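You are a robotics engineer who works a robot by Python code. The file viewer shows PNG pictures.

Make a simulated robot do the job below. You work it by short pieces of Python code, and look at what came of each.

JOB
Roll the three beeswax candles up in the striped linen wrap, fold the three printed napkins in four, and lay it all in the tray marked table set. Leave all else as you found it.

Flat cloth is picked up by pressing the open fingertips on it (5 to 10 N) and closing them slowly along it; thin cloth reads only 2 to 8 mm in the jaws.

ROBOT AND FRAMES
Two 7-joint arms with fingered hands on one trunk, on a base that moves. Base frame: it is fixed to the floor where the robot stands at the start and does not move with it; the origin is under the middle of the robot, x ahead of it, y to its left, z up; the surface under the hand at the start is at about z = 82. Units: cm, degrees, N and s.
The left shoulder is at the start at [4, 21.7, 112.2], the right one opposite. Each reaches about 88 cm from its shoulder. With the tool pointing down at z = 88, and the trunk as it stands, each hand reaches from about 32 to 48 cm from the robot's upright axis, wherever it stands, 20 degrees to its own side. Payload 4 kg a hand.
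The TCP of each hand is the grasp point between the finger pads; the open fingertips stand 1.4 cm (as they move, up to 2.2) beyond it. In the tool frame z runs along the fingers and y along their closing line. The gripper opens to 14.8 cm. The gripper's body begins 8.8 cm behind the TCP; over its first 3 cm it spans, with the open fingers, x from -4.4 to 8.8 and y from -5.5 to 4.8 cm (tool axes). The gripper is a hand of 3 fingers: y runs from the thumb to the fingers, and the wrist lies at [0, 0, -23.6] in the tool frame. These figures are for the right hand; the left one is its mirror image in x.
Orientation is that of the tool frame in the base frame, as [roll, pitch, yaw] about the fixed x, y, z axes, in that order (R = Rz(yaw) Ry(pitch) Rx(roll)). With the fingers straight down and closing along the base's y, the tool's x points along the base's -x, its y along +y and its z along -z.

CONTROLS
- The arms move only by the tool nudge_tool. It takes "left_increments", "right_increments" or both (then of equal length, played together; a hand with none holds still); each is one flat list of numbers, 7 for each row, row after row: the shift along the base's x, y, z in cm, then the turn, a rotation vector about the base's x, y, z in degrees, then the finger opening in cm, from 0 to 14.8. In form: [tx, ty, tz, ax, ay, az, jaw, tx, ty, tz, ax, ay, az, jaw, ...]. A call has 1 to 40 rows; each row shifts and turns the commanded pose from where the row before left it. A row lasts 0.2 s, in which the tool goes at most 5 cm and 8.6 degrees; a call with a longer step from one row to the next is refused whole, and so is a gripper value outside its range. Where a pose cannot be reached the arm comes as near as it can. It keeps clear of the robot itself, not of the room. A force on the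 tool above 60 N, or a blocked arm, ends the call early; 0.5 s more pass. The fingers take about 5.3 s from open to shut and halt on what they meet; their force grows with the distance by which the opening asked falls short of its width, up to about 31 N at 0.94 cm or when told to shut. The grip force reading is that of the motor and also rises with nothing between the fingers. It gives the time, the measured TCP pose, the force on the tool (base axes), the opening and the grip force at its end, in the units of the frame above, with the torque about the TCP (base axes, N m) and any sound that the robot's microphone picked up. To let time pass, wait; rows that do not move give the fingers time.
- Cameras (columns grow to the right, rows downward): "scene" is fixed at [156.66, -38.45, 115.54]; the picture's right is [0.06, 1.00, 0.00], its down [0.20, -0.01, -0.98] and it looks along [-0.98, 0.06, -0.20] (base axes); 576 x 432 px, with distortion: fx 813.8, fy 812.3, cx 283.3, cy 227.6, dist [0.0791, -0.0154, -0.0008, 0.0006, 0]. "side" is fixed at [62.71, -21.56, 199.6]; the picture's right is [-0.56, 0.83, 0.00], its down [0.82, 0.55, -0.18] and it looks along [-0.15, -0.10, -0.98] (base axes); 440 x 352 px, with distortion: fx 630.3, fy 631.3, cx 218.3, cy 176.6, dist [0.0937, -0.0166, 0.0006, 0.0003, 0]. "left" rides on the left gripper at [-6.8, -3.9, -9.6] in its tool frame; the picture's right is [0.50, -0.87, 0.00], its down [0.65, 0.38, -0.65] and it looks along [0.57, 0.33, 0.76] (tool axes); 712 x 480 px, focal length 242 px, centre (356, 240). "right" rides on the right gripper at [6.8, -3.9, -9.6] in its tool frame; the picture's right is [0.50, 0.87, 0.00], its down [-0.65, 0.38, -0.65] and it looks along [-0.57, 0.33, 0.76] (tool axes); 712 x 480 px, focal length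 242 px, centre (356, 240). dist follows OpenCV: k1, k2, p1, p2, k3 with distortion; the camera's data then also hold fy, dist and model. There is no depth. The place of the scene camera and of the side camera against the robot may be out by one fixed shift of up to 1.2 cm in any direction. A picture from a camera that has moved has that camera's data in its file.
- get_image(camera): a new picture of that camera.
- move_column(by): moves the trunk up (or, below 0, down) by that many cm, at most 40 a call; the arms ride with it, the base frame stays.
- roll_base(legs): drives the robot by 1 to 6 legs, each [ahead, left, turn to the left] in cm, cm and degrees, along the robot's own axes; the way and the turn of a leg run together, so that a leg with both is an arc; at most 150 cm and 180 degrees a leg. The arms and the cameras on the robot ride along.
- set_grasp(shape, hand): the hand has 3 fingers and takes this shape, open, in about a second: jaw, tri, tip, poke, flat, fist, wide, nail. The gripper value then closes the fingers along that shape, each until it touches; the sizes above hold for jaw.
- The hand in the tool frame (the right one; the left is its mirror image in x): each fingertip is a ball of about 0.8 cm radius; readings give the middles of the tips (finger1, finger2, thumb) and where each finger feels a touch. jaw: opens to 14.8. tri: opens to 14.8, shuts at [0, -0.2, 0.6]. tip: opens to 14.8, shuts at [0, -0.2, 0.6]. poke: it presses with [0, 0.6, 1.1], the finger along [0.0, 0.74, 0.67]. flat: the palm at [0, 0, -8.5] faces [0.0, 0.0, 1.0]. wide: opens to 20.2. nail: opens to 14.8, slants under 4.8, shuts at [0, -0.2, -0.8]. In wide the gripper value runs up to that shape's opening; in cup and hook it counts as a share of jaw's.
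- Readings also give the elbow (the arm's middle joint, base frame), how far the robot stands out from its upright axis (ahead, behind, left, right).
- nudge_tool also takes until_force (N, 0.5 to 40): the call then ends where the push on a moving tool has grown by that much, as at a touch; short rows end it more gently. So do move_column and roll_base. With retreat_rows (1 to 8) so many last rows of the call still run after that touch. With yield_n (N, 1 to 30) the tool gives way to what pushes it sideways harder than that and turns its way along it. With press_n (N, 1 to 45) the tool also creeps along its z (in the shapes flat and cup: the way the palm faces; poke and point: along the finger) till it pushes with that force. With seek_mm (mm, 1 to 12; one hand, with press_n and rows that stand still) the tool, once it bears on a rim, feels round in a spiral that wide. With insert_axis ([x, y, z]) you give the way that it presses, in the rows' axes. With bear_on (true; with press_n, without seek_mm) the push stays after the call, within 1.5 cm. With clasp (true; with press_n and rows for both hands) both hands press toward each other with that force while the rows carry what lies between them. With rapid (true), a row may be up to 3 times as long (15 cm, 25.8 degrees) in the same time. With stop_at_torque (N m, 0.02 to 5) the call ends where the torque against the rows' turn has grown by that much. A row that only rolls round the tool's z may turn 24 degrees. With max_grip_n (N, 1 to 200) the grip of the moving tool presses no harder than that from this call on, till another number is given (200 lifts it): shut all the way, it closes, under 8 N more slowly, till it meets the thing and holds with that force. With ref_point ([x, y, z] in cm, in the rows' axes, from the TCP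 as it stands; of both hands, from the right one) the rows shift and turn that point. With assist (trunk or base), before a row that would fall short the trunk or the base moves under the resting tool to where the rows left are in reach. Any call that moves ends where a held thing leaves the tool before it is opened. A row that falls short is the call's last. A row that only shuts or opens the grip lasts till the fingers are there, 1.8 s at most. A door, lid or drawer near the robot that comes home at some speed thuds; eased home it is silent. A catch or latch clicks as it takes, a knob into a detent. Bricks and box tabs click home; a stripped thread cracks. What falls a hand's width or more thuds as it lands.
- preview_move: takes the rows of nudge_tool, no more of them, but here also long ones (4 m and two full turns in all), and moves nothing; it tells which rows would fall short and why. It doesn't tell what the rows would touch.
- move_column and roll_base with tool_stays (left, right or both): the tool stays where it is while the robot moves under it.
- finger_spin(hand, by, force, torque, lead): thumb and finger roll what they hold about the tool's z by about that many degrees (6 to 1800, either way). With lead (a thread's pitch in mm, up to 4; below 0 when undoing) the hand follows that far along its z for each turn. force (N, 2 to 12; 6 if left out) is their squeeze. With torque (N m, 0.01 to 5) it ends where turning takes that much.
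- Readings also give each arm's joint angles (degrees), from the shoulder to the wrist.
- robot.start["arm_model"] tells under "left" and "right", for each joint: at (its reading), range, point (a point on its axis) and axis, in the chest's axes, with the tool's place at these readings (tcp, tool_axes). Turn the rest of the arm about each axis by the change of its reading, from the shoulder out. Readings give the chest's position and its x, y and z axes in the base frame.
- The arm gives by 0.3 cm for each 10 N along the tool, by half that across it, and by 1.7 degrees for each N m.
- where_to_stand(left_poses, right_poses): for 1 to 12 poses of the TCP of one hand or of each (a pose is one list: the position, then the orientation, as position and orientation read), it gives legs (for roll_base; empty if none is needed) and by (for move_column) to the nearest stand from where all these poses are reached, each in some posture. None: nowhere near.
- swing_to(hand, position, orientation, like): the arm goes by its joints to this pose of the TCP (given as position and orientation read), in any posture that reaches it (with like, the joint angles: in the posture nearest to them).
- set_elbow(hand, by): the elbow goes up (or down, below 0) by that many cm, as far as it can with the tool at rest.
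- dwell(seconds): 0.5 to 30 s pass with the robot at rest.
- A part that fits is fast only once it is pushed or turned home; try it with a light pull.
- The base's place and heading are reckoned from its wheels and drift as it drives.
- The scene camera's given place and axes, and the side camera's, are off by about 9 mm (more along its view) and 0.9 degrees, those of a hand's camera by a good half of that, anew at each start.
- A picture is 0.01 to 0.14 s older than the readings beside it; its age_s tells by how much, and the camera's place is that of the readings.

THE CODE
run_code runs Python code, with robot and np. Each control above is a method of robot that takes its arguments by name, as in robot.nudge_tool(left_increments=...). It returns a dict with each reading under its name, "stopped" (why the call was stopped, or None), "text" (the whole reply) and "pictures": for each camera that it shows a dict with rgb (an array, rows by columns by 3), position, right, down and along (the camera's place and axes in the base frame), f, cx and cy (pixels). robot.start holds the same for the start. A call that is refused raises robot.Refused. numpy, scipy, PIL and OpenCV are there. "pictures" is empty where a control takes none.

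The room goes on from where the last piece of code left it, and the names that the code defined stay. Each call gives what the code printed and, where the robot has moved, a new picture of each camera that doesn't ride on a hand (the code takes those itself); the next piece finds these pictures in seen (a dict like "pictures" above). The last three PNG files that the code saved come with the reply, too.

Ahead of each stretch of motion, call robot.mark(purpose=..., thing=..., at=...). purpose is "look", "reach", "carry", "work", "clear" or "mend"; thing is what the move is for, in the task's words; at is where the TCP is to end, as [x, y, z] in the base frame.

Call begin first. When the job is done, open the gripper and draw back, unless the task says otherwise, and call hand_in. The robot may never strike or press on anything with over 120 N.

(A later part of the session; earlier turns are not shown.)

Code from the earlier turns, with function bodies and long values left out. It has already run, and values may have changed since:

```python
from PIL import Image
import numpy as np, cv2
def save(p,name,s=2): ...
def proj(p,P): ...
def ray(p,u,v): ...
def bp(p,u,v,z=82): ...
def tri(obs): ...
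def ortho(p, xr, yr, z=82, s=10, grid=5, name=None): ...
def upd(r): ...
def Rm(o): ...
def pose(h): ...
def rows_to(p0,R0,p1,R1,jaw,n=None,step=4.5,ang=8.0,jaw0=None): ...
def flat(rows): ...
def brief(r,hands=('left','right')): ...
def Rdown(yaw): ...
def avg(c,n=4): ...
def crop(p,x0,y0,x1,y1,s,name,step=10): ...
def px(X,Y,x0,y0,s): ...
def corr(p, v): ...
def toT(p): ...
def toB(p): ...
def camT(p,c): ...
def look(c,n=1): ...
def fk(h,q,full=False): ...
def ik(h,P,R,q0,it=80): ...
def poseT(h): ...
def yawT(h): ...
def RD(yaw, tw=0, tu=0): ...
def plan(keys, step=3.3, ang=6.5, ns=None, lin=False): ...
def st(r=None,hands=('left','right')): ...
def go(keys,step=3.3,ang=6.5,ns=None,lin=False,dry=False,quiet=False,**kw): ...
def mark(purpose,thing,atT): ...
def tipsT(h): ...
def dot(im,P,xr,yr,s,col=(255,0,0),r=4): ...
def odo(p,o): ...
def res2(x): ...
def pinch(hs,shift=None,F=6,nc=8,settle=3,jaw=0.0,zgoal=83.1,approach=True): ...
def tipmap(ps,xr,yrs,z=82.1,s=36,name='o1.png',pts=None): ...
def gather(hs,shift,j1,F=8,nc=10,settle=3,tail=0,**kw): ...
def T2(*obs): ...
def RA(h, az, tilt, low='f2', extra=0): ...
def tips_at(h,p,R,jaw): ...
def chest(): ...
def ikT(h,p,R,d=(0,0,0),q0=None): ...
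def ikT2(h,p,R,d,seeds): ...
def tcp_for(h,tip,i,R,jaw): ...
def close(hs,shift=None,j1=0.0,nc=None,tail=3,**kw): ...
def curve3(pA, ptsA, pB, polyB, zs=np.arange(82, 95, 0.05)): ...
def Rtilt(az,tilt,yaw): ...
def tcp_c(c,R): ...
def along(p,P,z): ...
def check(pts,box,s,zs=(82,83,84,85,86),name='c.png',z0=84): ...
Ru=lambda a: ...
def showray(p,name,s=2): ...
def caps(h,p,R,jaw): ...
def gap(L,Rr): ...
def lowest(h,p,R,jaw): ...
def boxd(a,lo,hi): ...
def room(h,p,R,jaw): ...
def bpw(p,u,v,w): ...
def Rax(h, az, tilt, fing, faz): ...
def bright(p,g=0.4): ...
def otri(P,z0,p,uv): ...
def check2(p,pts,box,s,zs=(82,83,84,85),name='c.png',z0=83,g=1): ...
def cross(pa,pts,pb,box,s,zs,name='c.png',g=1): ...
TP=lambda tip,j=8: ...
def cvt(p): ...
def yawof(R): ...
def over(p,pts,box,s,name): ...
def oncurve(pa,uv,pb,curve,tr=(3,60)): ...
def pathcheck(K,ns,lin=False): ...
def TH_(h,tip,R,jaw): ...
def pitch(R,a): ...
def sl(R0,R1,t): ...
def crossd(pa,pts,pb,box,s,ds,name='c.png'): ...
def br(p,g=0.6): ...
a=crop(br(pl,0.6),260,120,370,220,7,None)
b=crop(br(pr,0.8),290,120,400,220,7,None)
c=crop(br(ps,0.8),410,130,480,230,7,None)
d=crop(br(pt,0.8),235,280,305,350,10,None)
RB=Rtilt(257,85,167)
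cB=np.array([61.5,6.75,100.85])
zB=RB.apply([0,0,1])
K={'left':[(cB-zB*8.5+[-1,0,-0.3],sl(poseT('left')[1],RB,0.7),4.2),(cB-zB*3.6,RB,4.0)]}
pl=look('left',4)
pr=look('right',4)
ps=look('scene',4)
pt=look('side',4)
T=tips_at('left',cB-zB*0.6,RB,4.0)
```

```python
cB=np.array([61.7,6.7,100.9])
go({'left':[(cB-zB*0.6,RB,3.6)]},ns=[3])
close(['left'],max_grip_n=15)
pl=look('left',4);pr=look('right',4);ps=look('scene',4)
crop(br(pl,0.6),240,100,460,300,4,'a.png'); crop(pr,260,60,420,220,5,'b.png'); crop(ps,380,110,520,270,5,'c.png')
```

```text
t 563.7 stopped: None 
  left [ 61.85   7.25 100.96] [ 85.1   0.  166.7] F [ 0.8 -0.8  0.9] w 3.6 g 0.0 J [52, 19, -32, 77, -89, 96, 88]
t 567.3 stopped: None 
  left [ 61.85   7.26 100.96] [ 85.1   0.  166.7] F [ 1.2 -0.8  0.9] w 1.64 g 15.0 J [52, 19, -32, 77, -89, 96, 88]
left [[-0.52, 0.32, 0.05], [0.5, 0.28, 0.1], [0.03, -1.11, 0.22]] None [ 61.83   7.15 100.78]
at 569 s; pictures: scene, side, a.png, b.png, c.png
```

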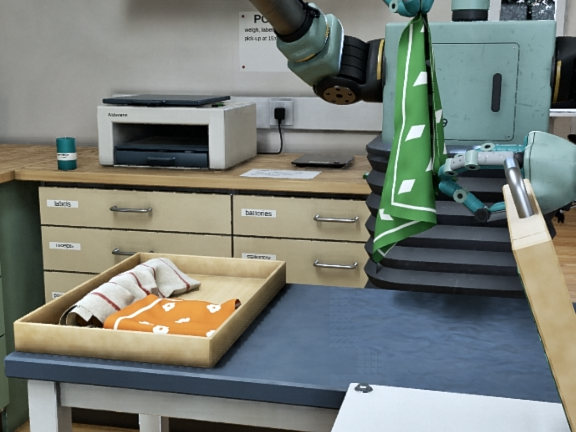

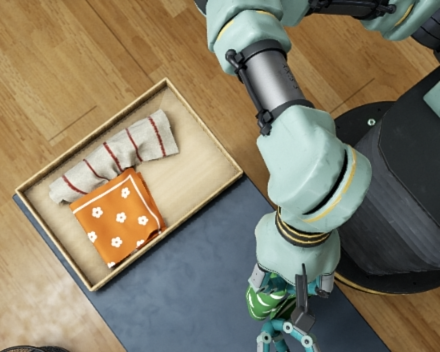

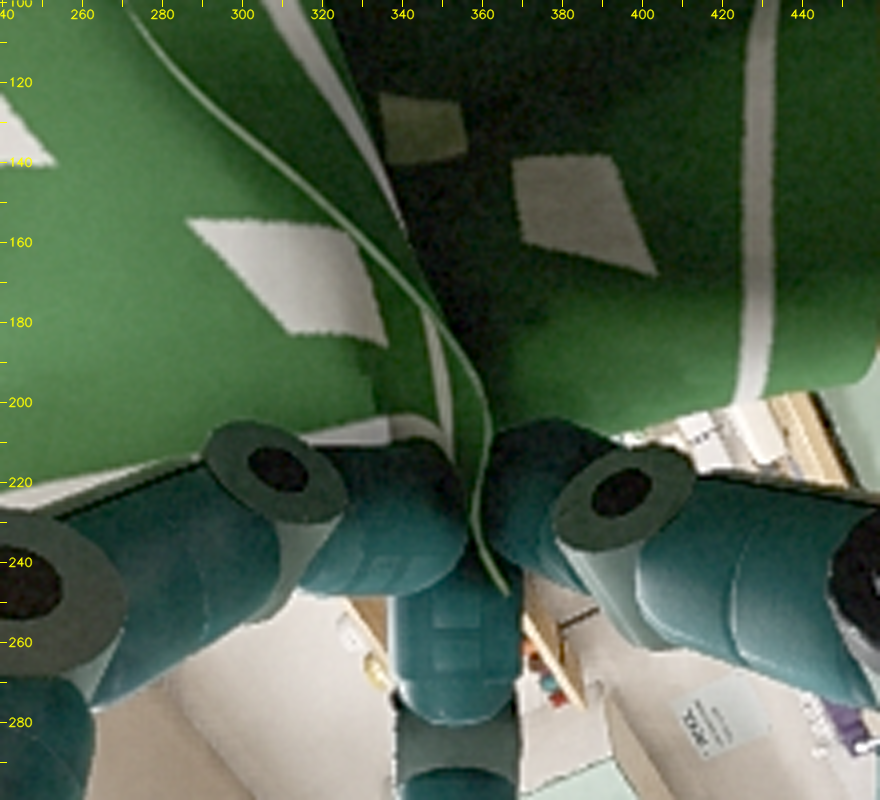

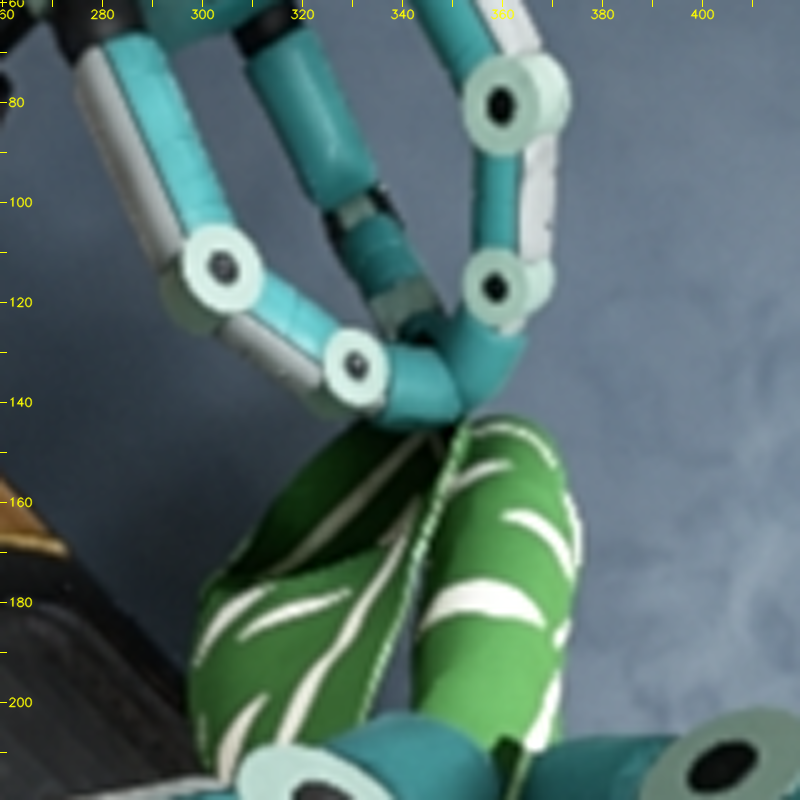

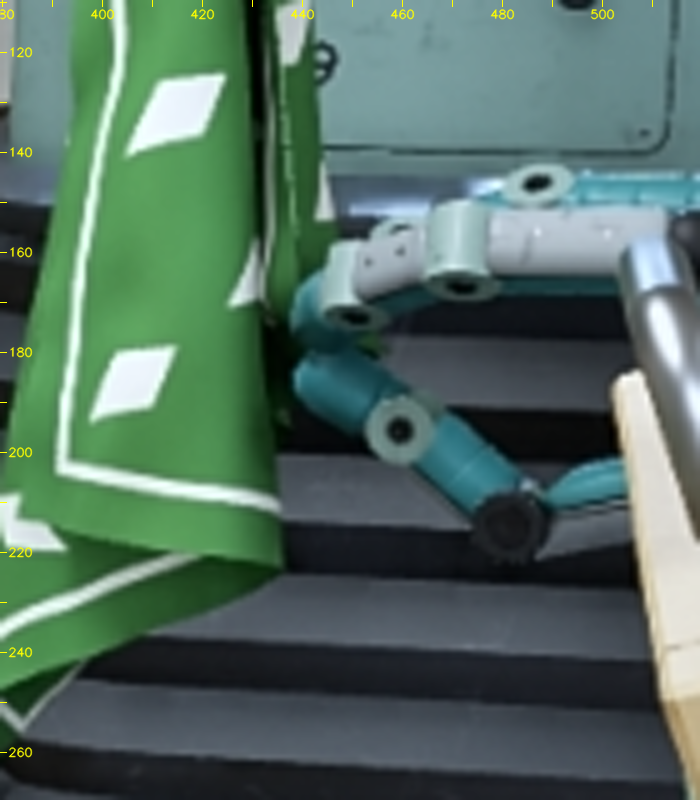

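```python
K={'left':[((58,16,104),Rtilt(270,65,185),0),((51,20.5,109),Rtilt(288,42,203),0),((45.3,21.5,110.8),Rtilt(300,22,215),0)],
   'right':[((62,8,119.5),Rtilt(42,22,196),0),((66,15.5,115.5),Rtilt(38,22,190),0),((68.6,21.5,110.8),Rtilt(35,22,185),0)]}
pathcheck(K,[6,6,6]); mark('work','green napkin',(45.3,21.5,110.8))
go(K,ns=[6,6,6])
upd(robot.dwell(seconds=1.0))
pl=look('left',4);pr=look('right',4);ps=look('scene',4);pt=look('side',4)
save(br(pl,0.7),'a.png',2); save(br(pr,0.7),'b.png',2)
```

```text
room {} gap (8.55, 10)
t 573.7 stopped: None 
  left [ 45.26  21.64 110.81] [  21.8   -1.6 -145.5] F [ 1.7 -1.1 -0.8] w 1.26 g 14.7 J [95, 41, -47, 130, -116, 131, 172]
  right [ 68.68  21.59 110.81] [ -11.4   19.  -176.8] F [ 1.2 -0.5 -0.6] w 1.24 g 15.0 J [113, -6, -89, 56, -111, 98, -61]
at 576 s; pictures: scene, side, a.png, b.png
```

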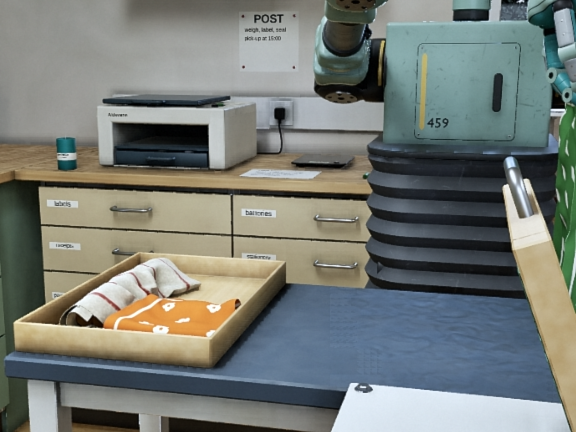

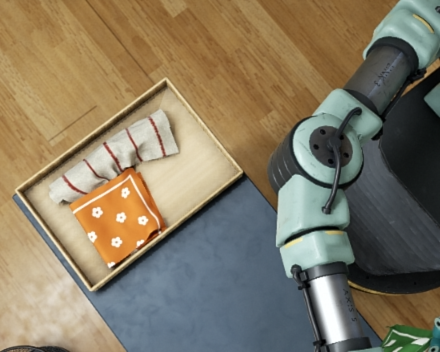

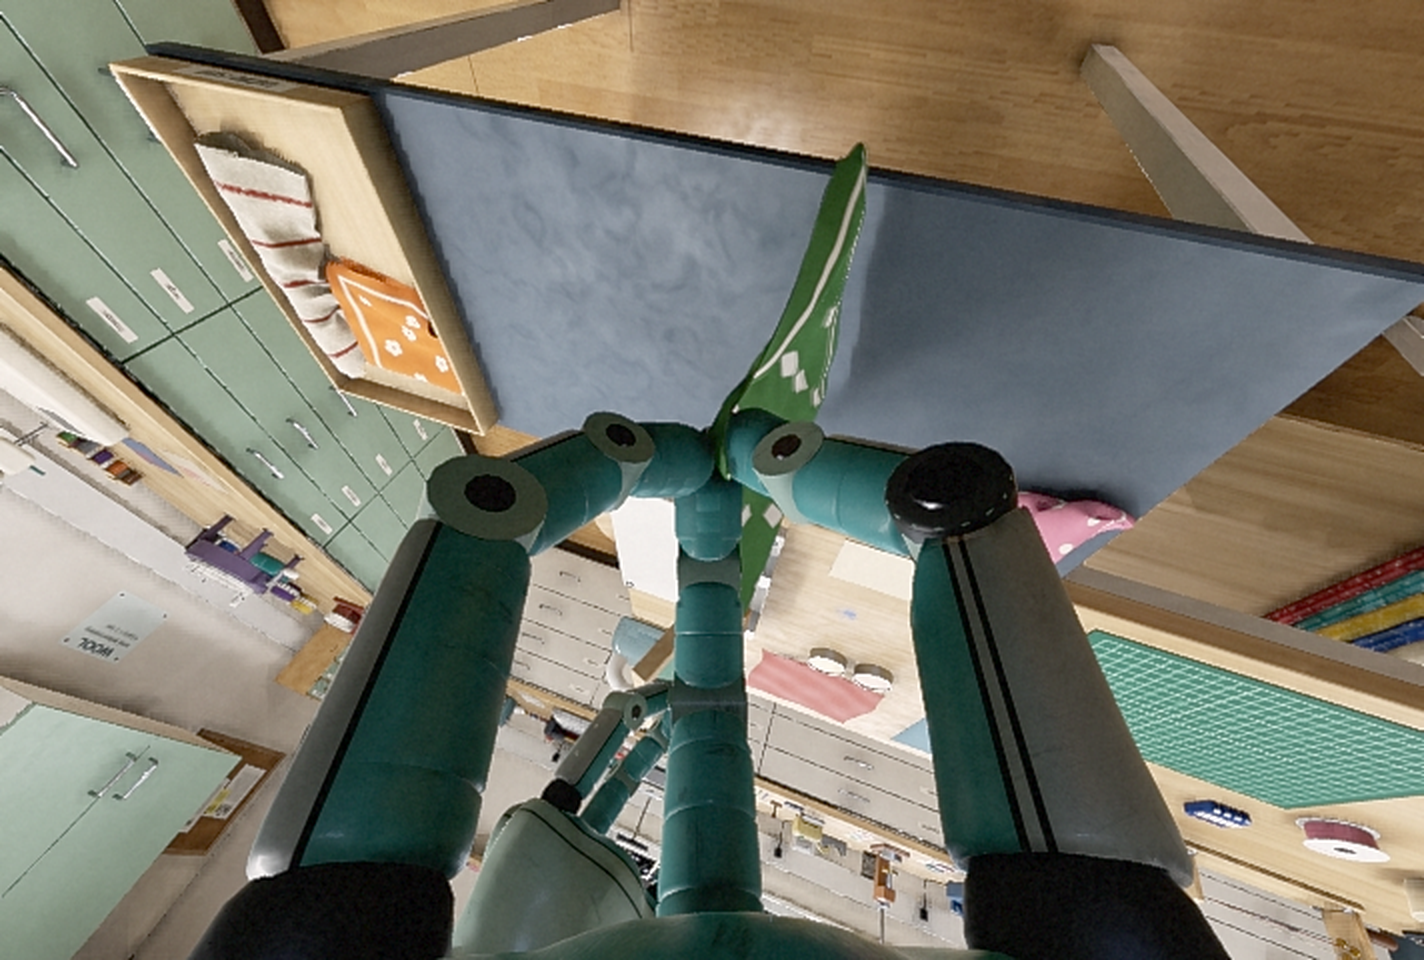

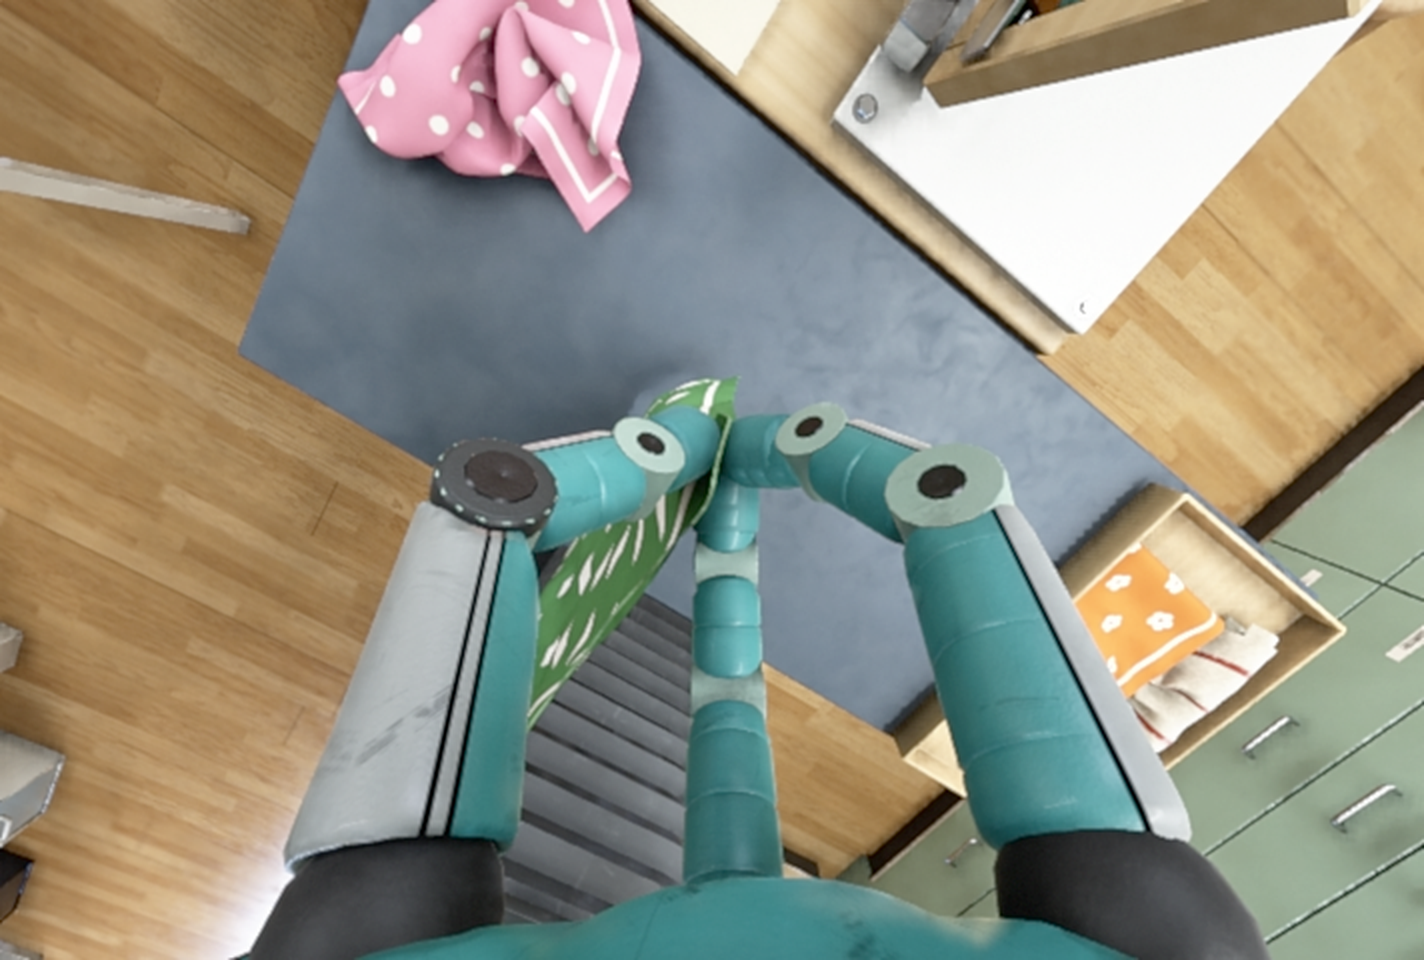

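```python
PK0=pr; PK0l=pl
for z in (84.5,85.5,86.5): print(z,'A',bp(pl,430,72,z).round(1),'D',bp(pr,369,189,z).round(1))
print(pl['position'],pr['position'])
pB=tipsT('left').mean(0); pC=tipsT('right').mean(0); print(pB,pC,np.linalg.norm(pB-pC))
line=[pB+(pC-pB)*t for t in np.linspace(0,1,9)]
over(br(pl,0.6),line+[bp(pr,369,189,85.5)],(300,50,460,400),3,'a.png'); over(br(pr,0.7),line+[bp(pl,430,72,85.5)],(240,170,400,400),5,'b.png'); over(br(ps,0.7),line,(500,60,576,340),4,'c.png')
```

```text
84.5 A [45.1 21.7 84.5] D [69.  19.2 84.5]
85.5 A [44.8 21.8 85.5] D [69.1 19.3 85.5]
86.5 A [44.6 21.8 86.5] D [69.1 19.5 86.5]
[ 35.76  24.04 118.22] [ 71.31  23.89 122.56]
[ 45.25  21.63 110.52] [ 68.72  21.68 110.58] 23.4668016996702
at 576 s; pictures: a.png, b.png, c.png
```

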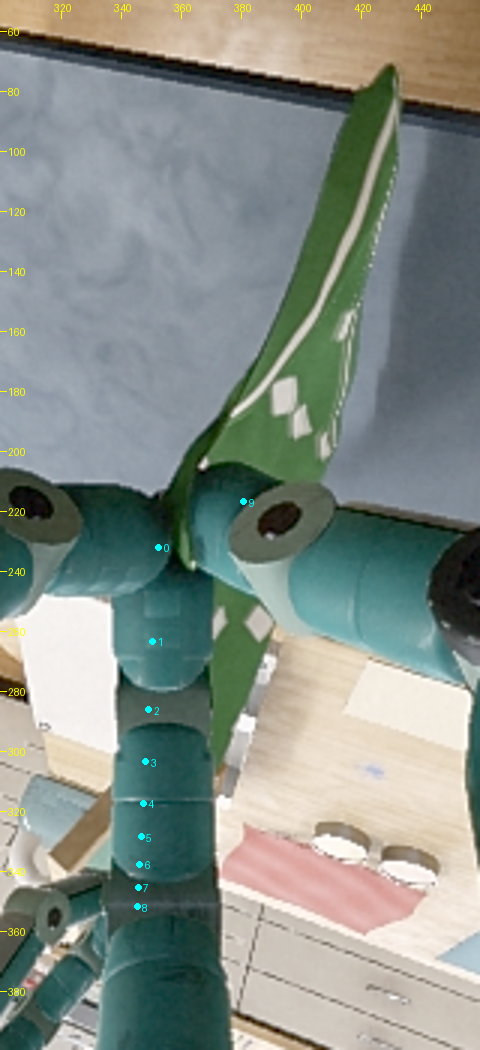

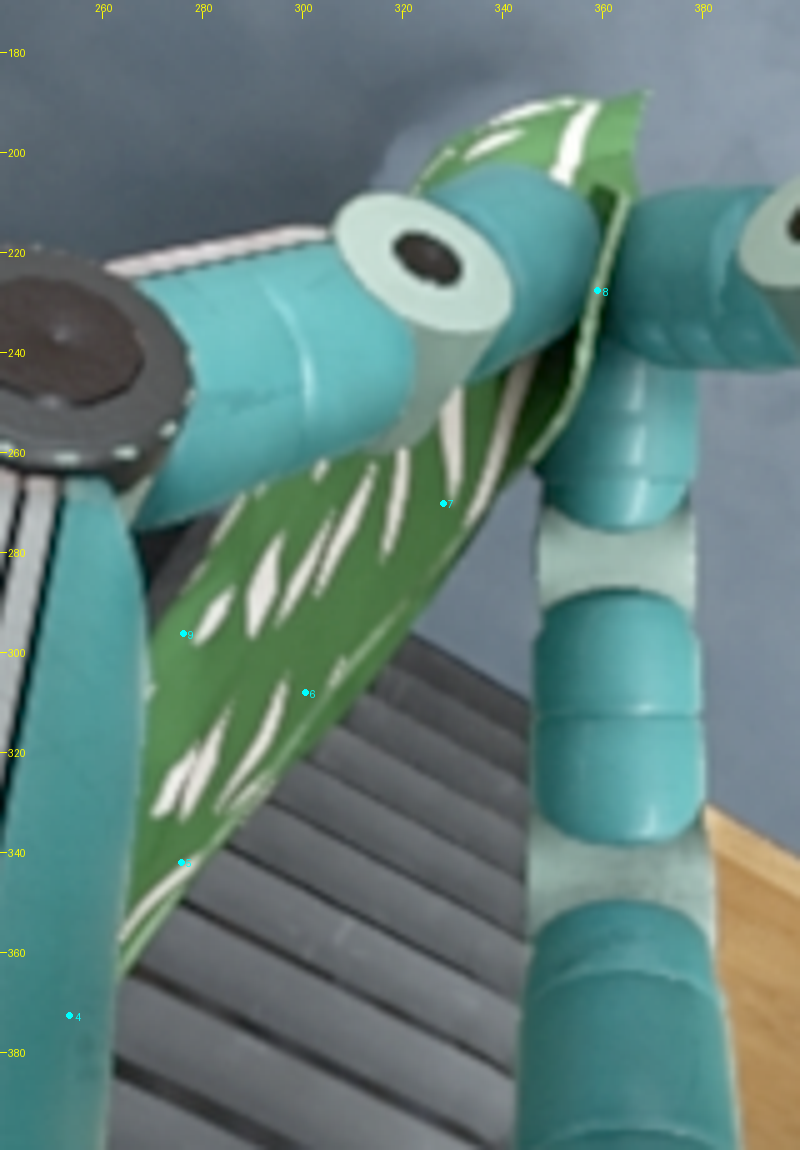

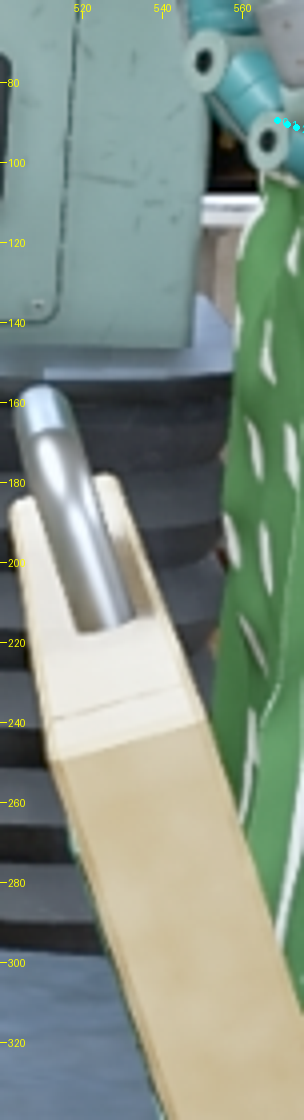

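```python
UZ=[(18,108.3),(12.5,105),(7,101.3),(2,98),(-3,95.3)]
RL=[Rtilt(295,25,209),Rtilt(292,30,203),Rtilt(290,33,198),Rtilt(288,35,195),Rtilt(286,38,192)]
RR=[Rtilt(35,21,185),Rtilt(35,19,184),Rtilt(35,17,182),Rtilt(35,15,180),Rtilt(35,13,178)]
K={'left':[((45.2,u,z),R,0) for (u,z),R in zip(UZ,RL)],'right':[((69.1,u,z),R,0) for (u,z),R in zip(UZ,RR)]}
pathcheck(K,[3,3,3,3,4]); go(K,ns=[3,3,3,3,4],dry=True)
```

```text
room {} gap (11.1, 0)
16 rows; every row is in reach
left fingertips at the last pose, as now bent (base frame): [[41.7, -16.8, 95.4], [42.7, -16.8, 95.3], [42.3, -15.8, 94.3]]
right fingertips at the last pose, as now bent (base frame): [[65.4, -24.0, 95.1], [64.5, -23.6, 95.0], [65.4, -22.5, 95.0]]
at 576 s; pictures: scene, side
```

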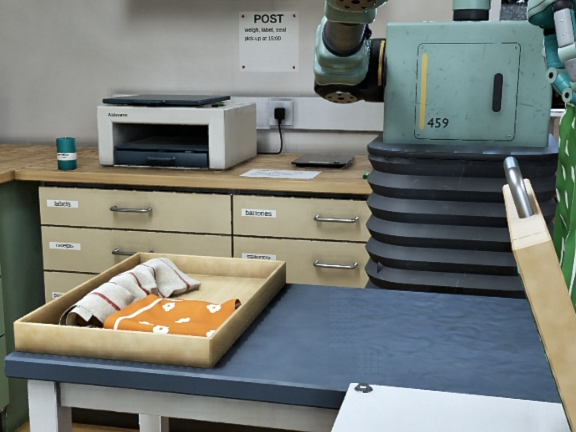

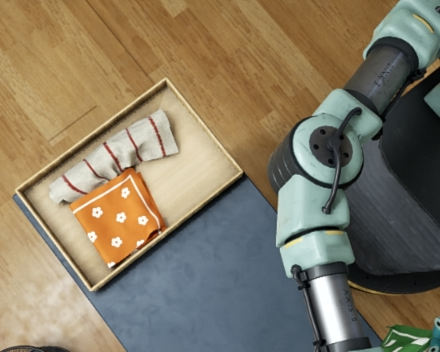

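```python
mark('work','green napkin',(45.2,-3,95.3))
go(K,ns=[3,3,3,3,4])
pl=look('left',4);pr=look('right',4);ps=look('scene',4);pt=look('side',4)
ortho(pt,(40,76),(-12,24),82.2,s=22,name='a.png'); save(br(pr,0.8),'b.png',2); crop(ps,330,150,576,380,4,'c.png')
```

```text
t 580.1 stopped: None 
  left [45.24 -3.04 95.29] [  38.     2.4 -167.3] F [ 2.2 -0.6  0. ] w 1.26 g 15.4 J [66, 11, -62, 131, -153, 111, 172]
  right [69.05 -3.04 95.35] [ -7.8  10.3 177.1] F [-0.6 -0.2 -0.3] w 1.24 g 15.4 J [100, 27, -96, 85, -114, 92, -58]
at 580 s; pictures: scene, side, a.png, b.png, c.png
```

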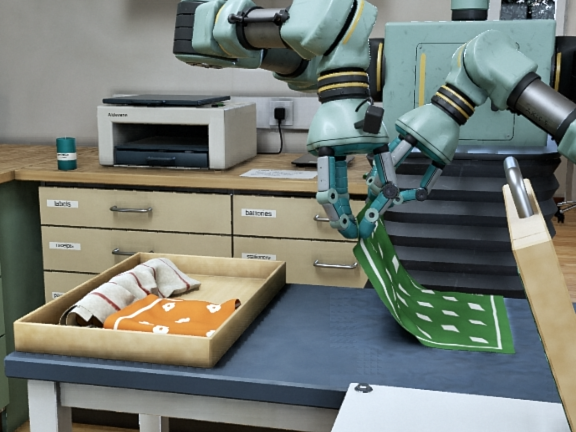

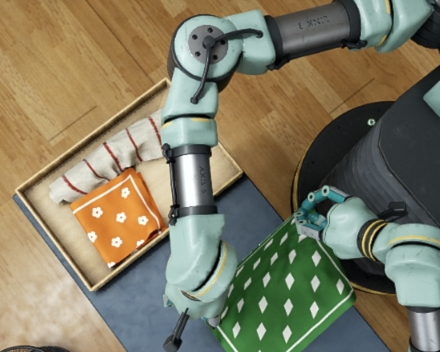

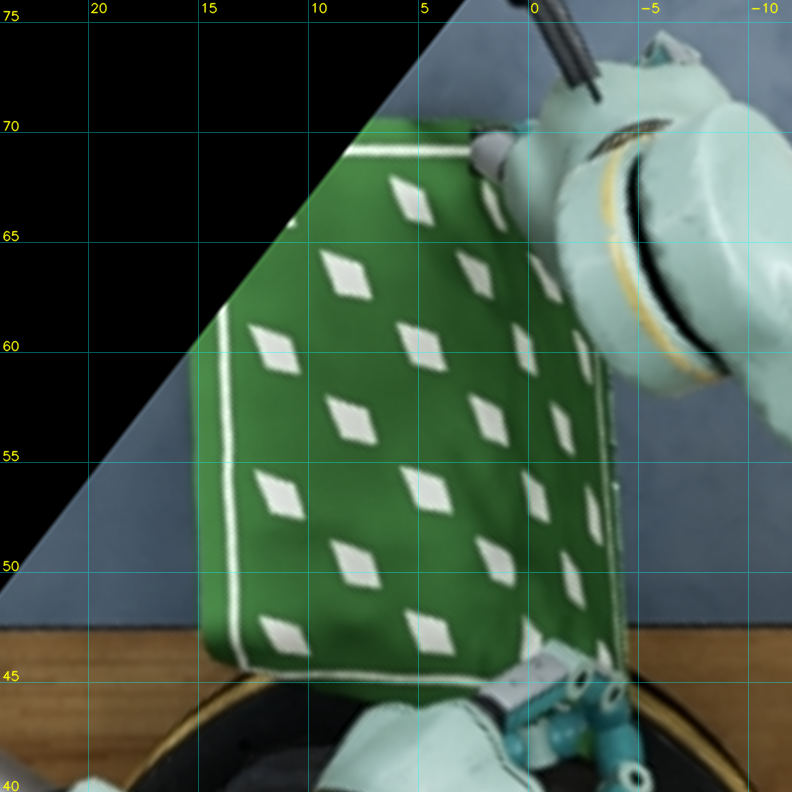

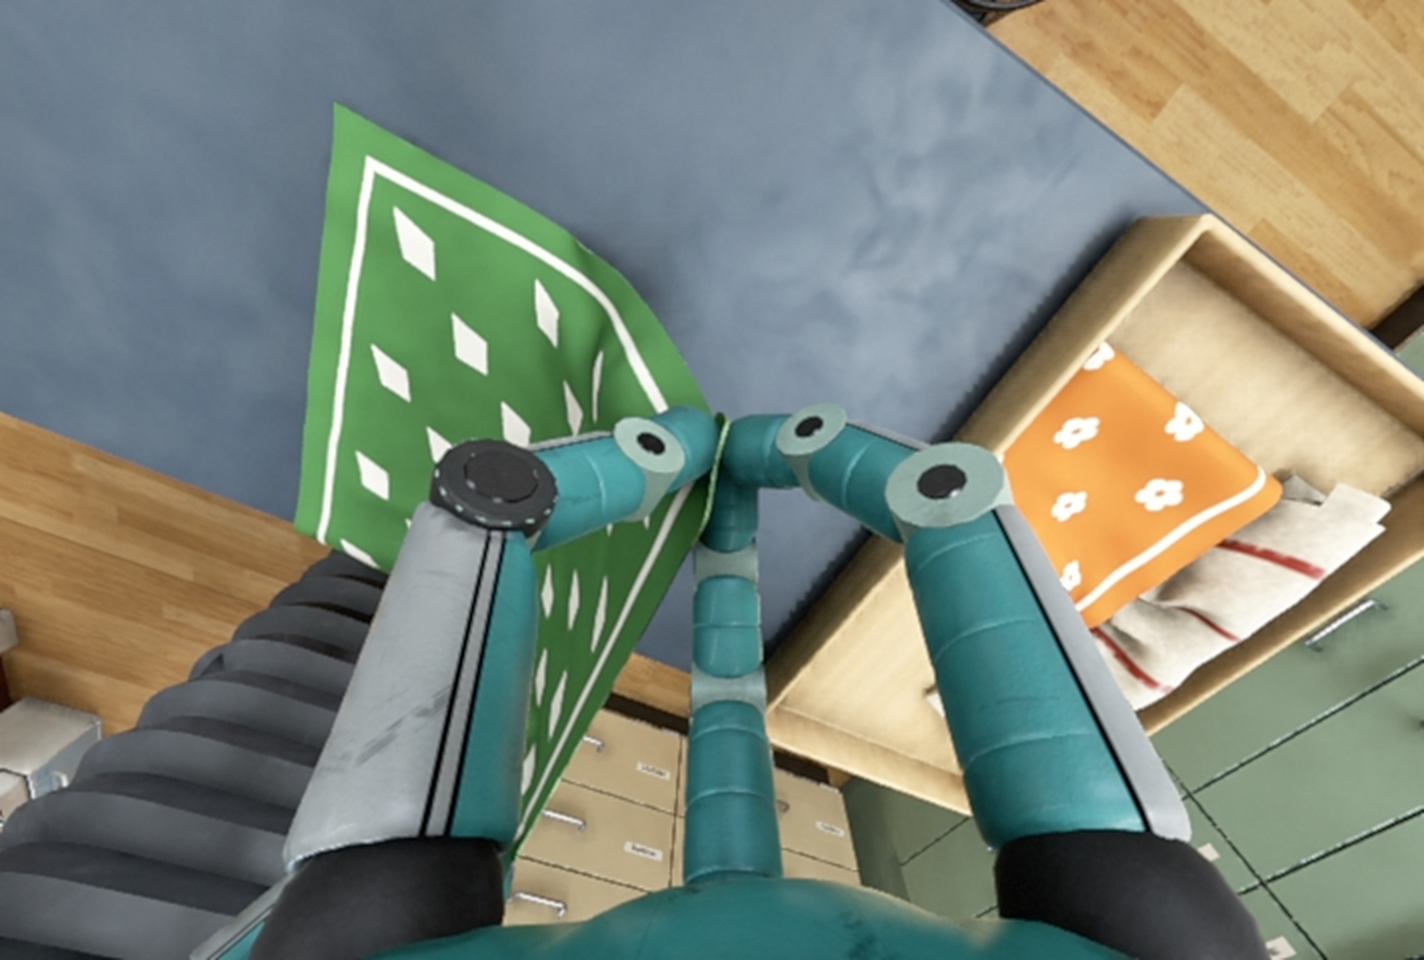

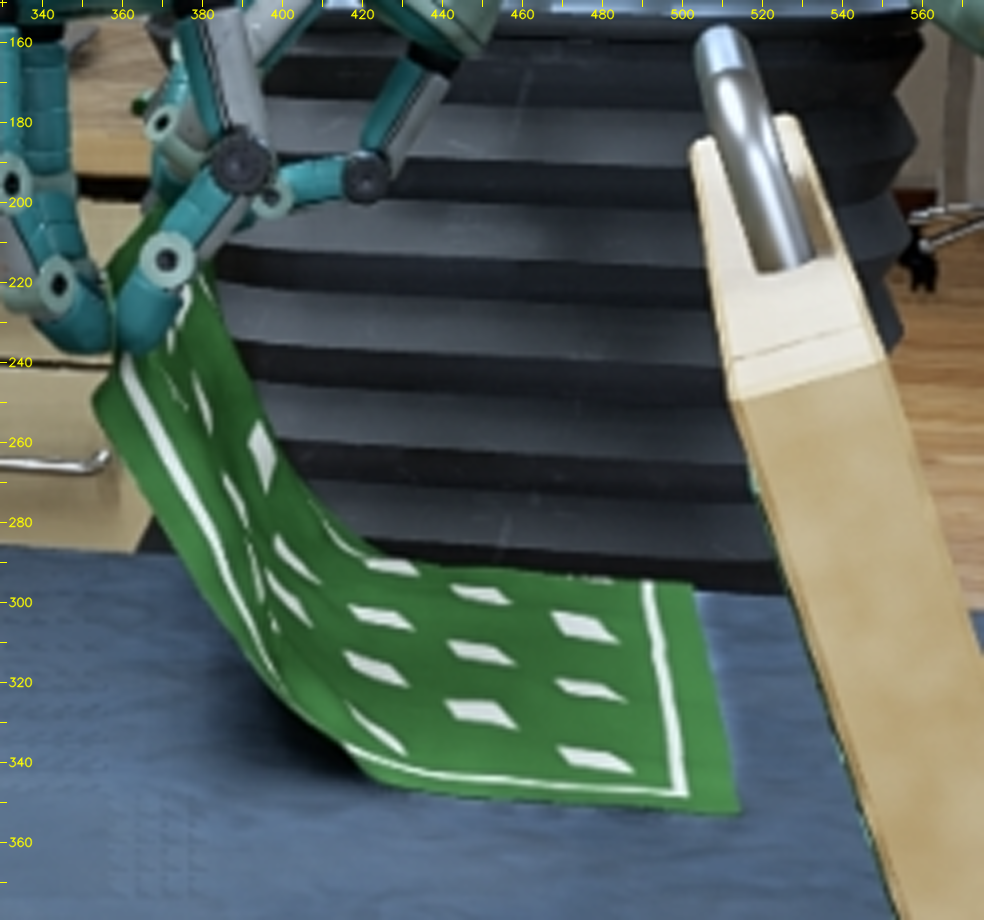

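```python
print('D',bp(pr,167.5,51,82.2).round(2),bp(ps,514,352.5,82.2).round(2),tri([(pr,167.5,51),(ps,514,352.5)]))
UZ=[(1,93.7),(6,91.2),(10,88.2),(12.8,85.9),(14.1,84.5)]
RL=[Rtilt(284,41,195),Rtilt(282,44,199),Rtilt(280,48,202),Rtilt(278,51,204),Rtilt(278,52,205)]
RR=[Rtilt(25,13,172),Rtilt(10,13,164),Rtilt(355,14,156),Rtilt(345,15,150),Rtilt(340,15,146)]
K={'left':[((45.2+0.03*i,u-0.1*(i+1),z),R,0) for i,((u,z),R) in enumerate(zip(UZ,RL))],'right':[((69.1+0.04*i,u+0.1*(i+1),z),R,0) for i,((u,z),R) in enumerate(zip(UZ,RR))]}
pathcheck(K,[3,3,3,3,3]); go(K,ns=[3,3,3,3,3],dry=True)
```

```text
D [70.21 15.29 82.2 ] [70.2  15.61 82.2 ] (array([70.16, 15.5 , 82.11]), [0.13, 0.13])
room {('right', 'slab'): (0.87, 14), ('left', 'slab'): (1.71, 14)} gap (10.19, 13)
15 rows; every row is in reach
left fingertips at the last pose, as now bent (base frame): [[46.8, -0.9, 84.8], [47.9, -0.8, 84.5], [47.0, -0.1, 83.4]]
right fingertips at the last pose, as now bent (base frame): [[70.5, -7.3, 84.4], [69.9, -6.5, 84.1], [71.3, -6.1, 84.1]]
at 580 s; pictures: scene, side
```

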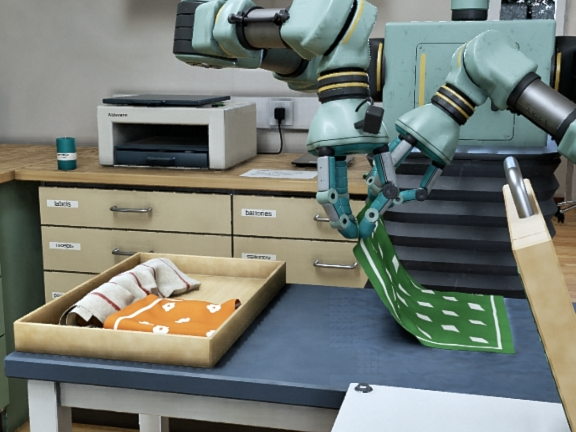

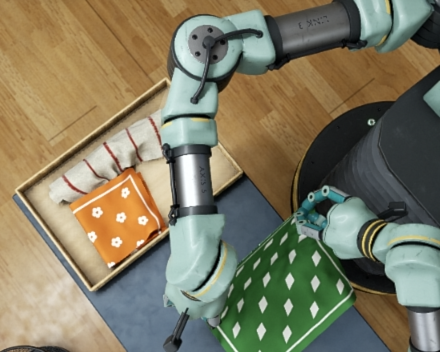

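```python
K={'left':[((45.2,u-0.1*(i+1),z),R,0) for i,((u,z),R) in enumerate(zip(UZ,RL))],'right':[((69.1,u+0.06*(i+1),z),R,0) for i,((u,z),R) in enumerate(zip(UZ,RR))]}
mark('work','green napkin',(45.2,13.6,84.5))
go(K,ns=[3,3,3,3,3])
pl=look('left',4);pr=look('right',4);ps=look('scene',4);pt=look('side',4)
save(br(pl,0.7),'a.png',2); save(br(pr,0.8),'b.png',2); crop(ps,360,200,576,380,4,'c.png')
```

```text
t 583.7 stopped: None 
  left [45.24 13.8  84.55] [  50.5  -13.3 -161.2] F [ 5.4 -0.6 -0.3] w 1.26 g 14.8 J [25, 43, -35, 134, -128, 80, 153]
  right [69.08 14.59 84.42] [ -3.4  14.4 145.6] F [-3.  -1.6 -0.1] w 1.24 g 15.6 J [90, -6, -101, 62, -130, 96, -16]
at 584 s; pictures: scene, side, a.png, b.png, c.png
```

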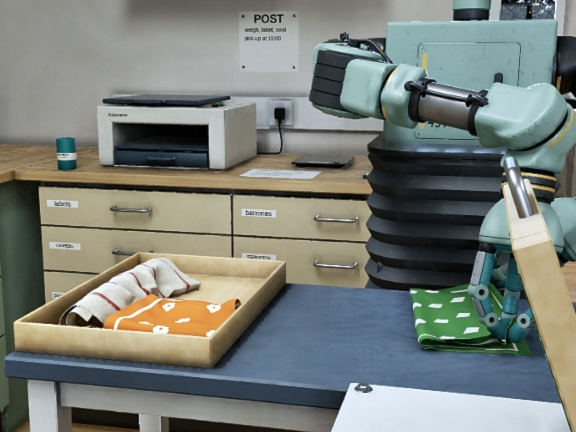

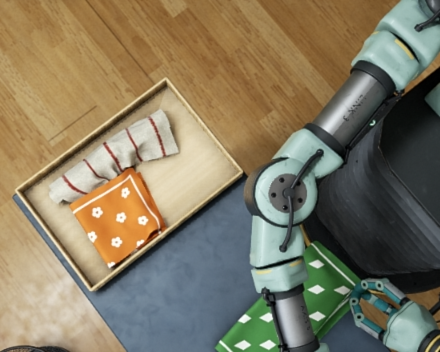

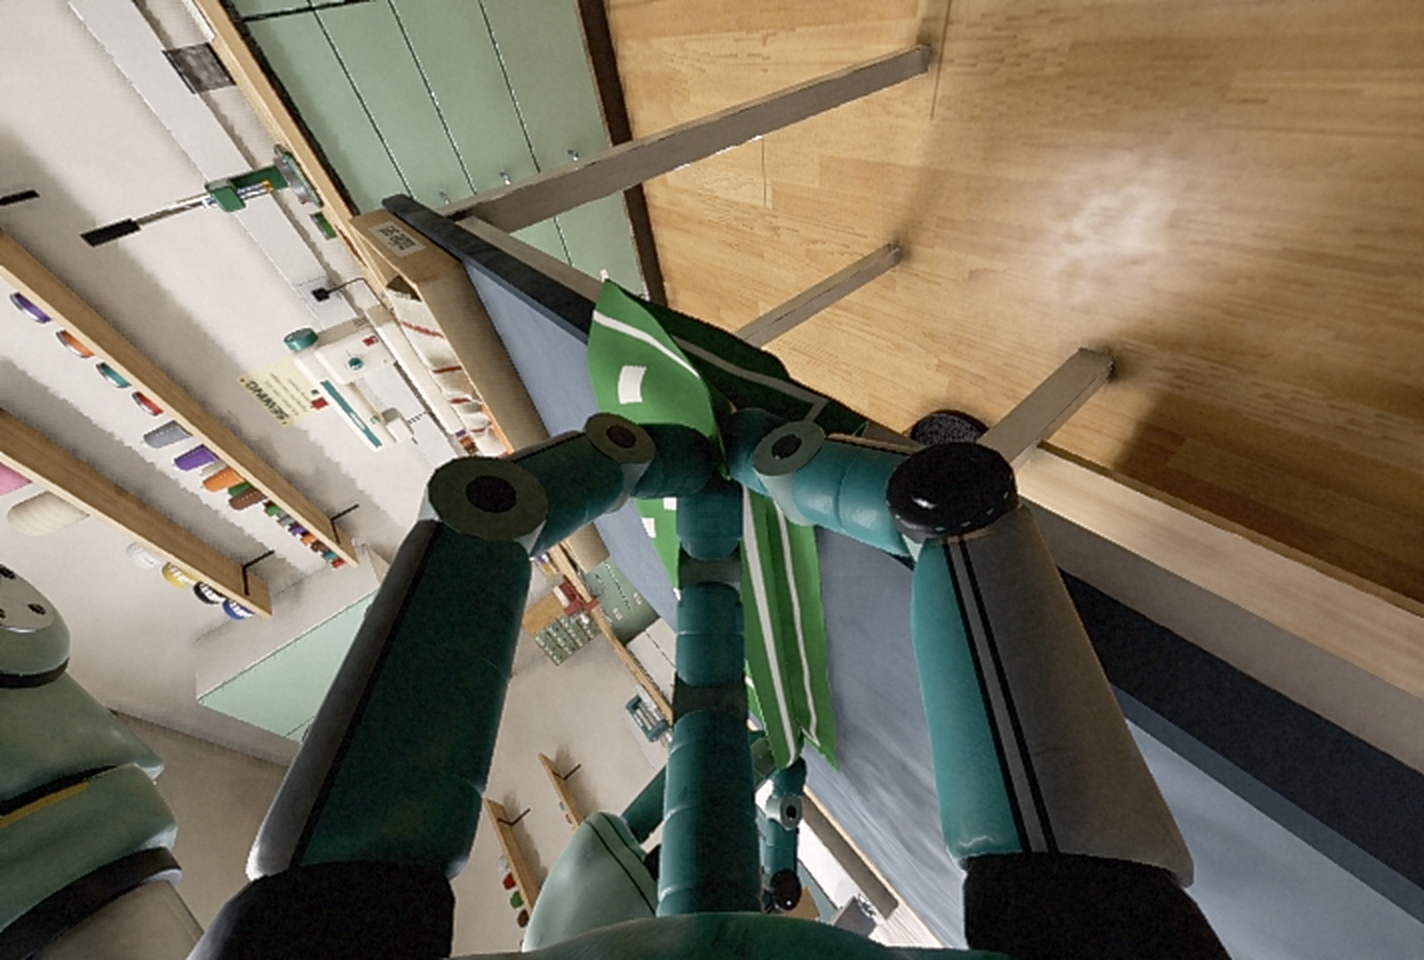

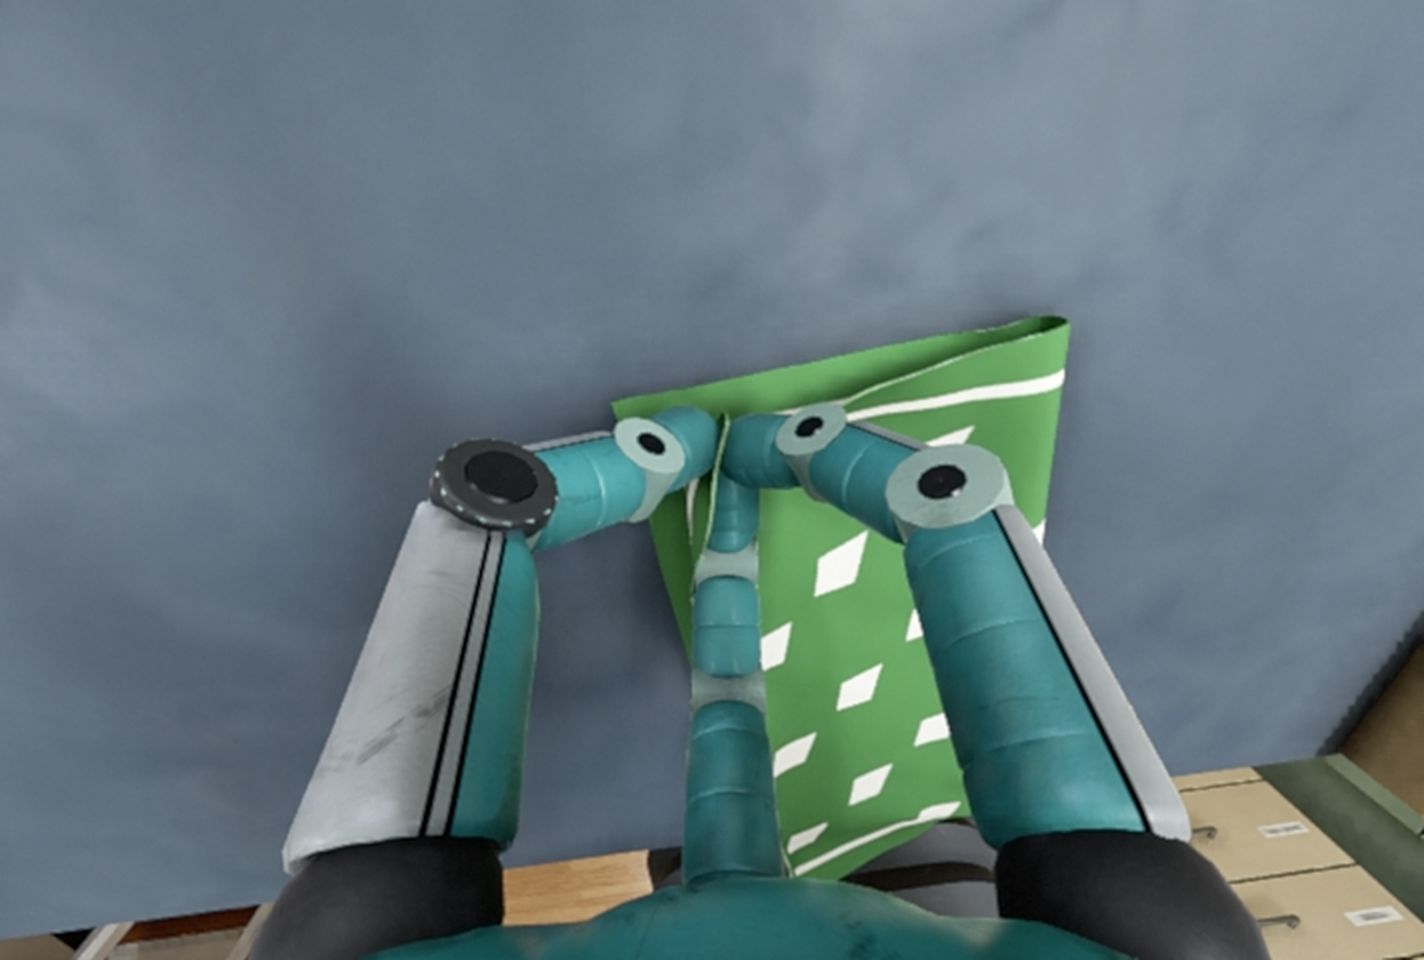

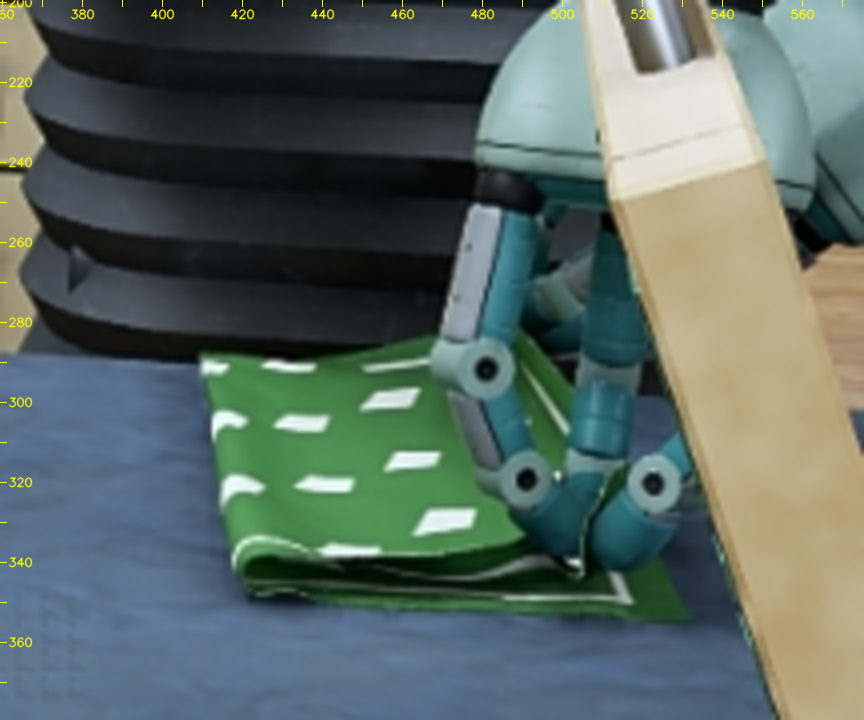

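```python
print('D',bp(pr,306,201,82.2).round(2),bp(ps,531.5,354,82.2).round(2))
print('fold far',tri([(pr,535,160),(ps,418,342)]),bp(pr,535,160,82.8))
print('fold near',bp(pl,304,139,82.5),bp(ps,409.5,288,82.8))
print('A',[bp(pl,432,212,z).round(1) for z in (79,80,81)])
print('lower hem',[bp(pl,*q,82.2).round(1) for q in [(408,268),(412,320),(418,383)]])
print('upper hem',[bp(pl,*q,84.3).round(1) for q in [(385,270),(393,320),(402,372)]])
a=ortho(pt,(40,76),(-6,24),82.6,s=22); b=ortho(pr,(40,76),(-6,24),82.4,s=22)
Image.fromarray(np.hstack([a,b])).save('a.png'); print(tipsT('left'),tipsT('right'))
```

```text
D [70.27 17.36 82.2 ] [70.18 17.47 82.2 ]
fold far (array([71.49,  4.98, 82.95]), [0.06, 0.06]) [71.43  4.78 82.8 ]
fold near [42.78  7.05 82.5 ] [49.    2.21 82.8 ]
A [array([46.8, 14.6, 79. ]), array([45.7, 15.3, 80. ]), array([44.7, 16. , 81. ])]
lower hem [array([48.5, 15.6, 82.2]), array([54.8, 16.2, 82.2]), array([69.3, 17.7, 82.2])]
upper hem [array([46.3, 15.9, 84.3]), array([51.4, 16.3, 84.3]), array([60.9, 17.1, 84.3])]
[[44.94 13.28 84.86]
 [45.93 13.63 84.56]
 [44.9  14.06 83.54]] [[69.27 13.97 84.28]
 [68.42 14.61 84.07]
 [69.66 15.43 84.1 ]]
at 584 s; pictures: a.png
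```

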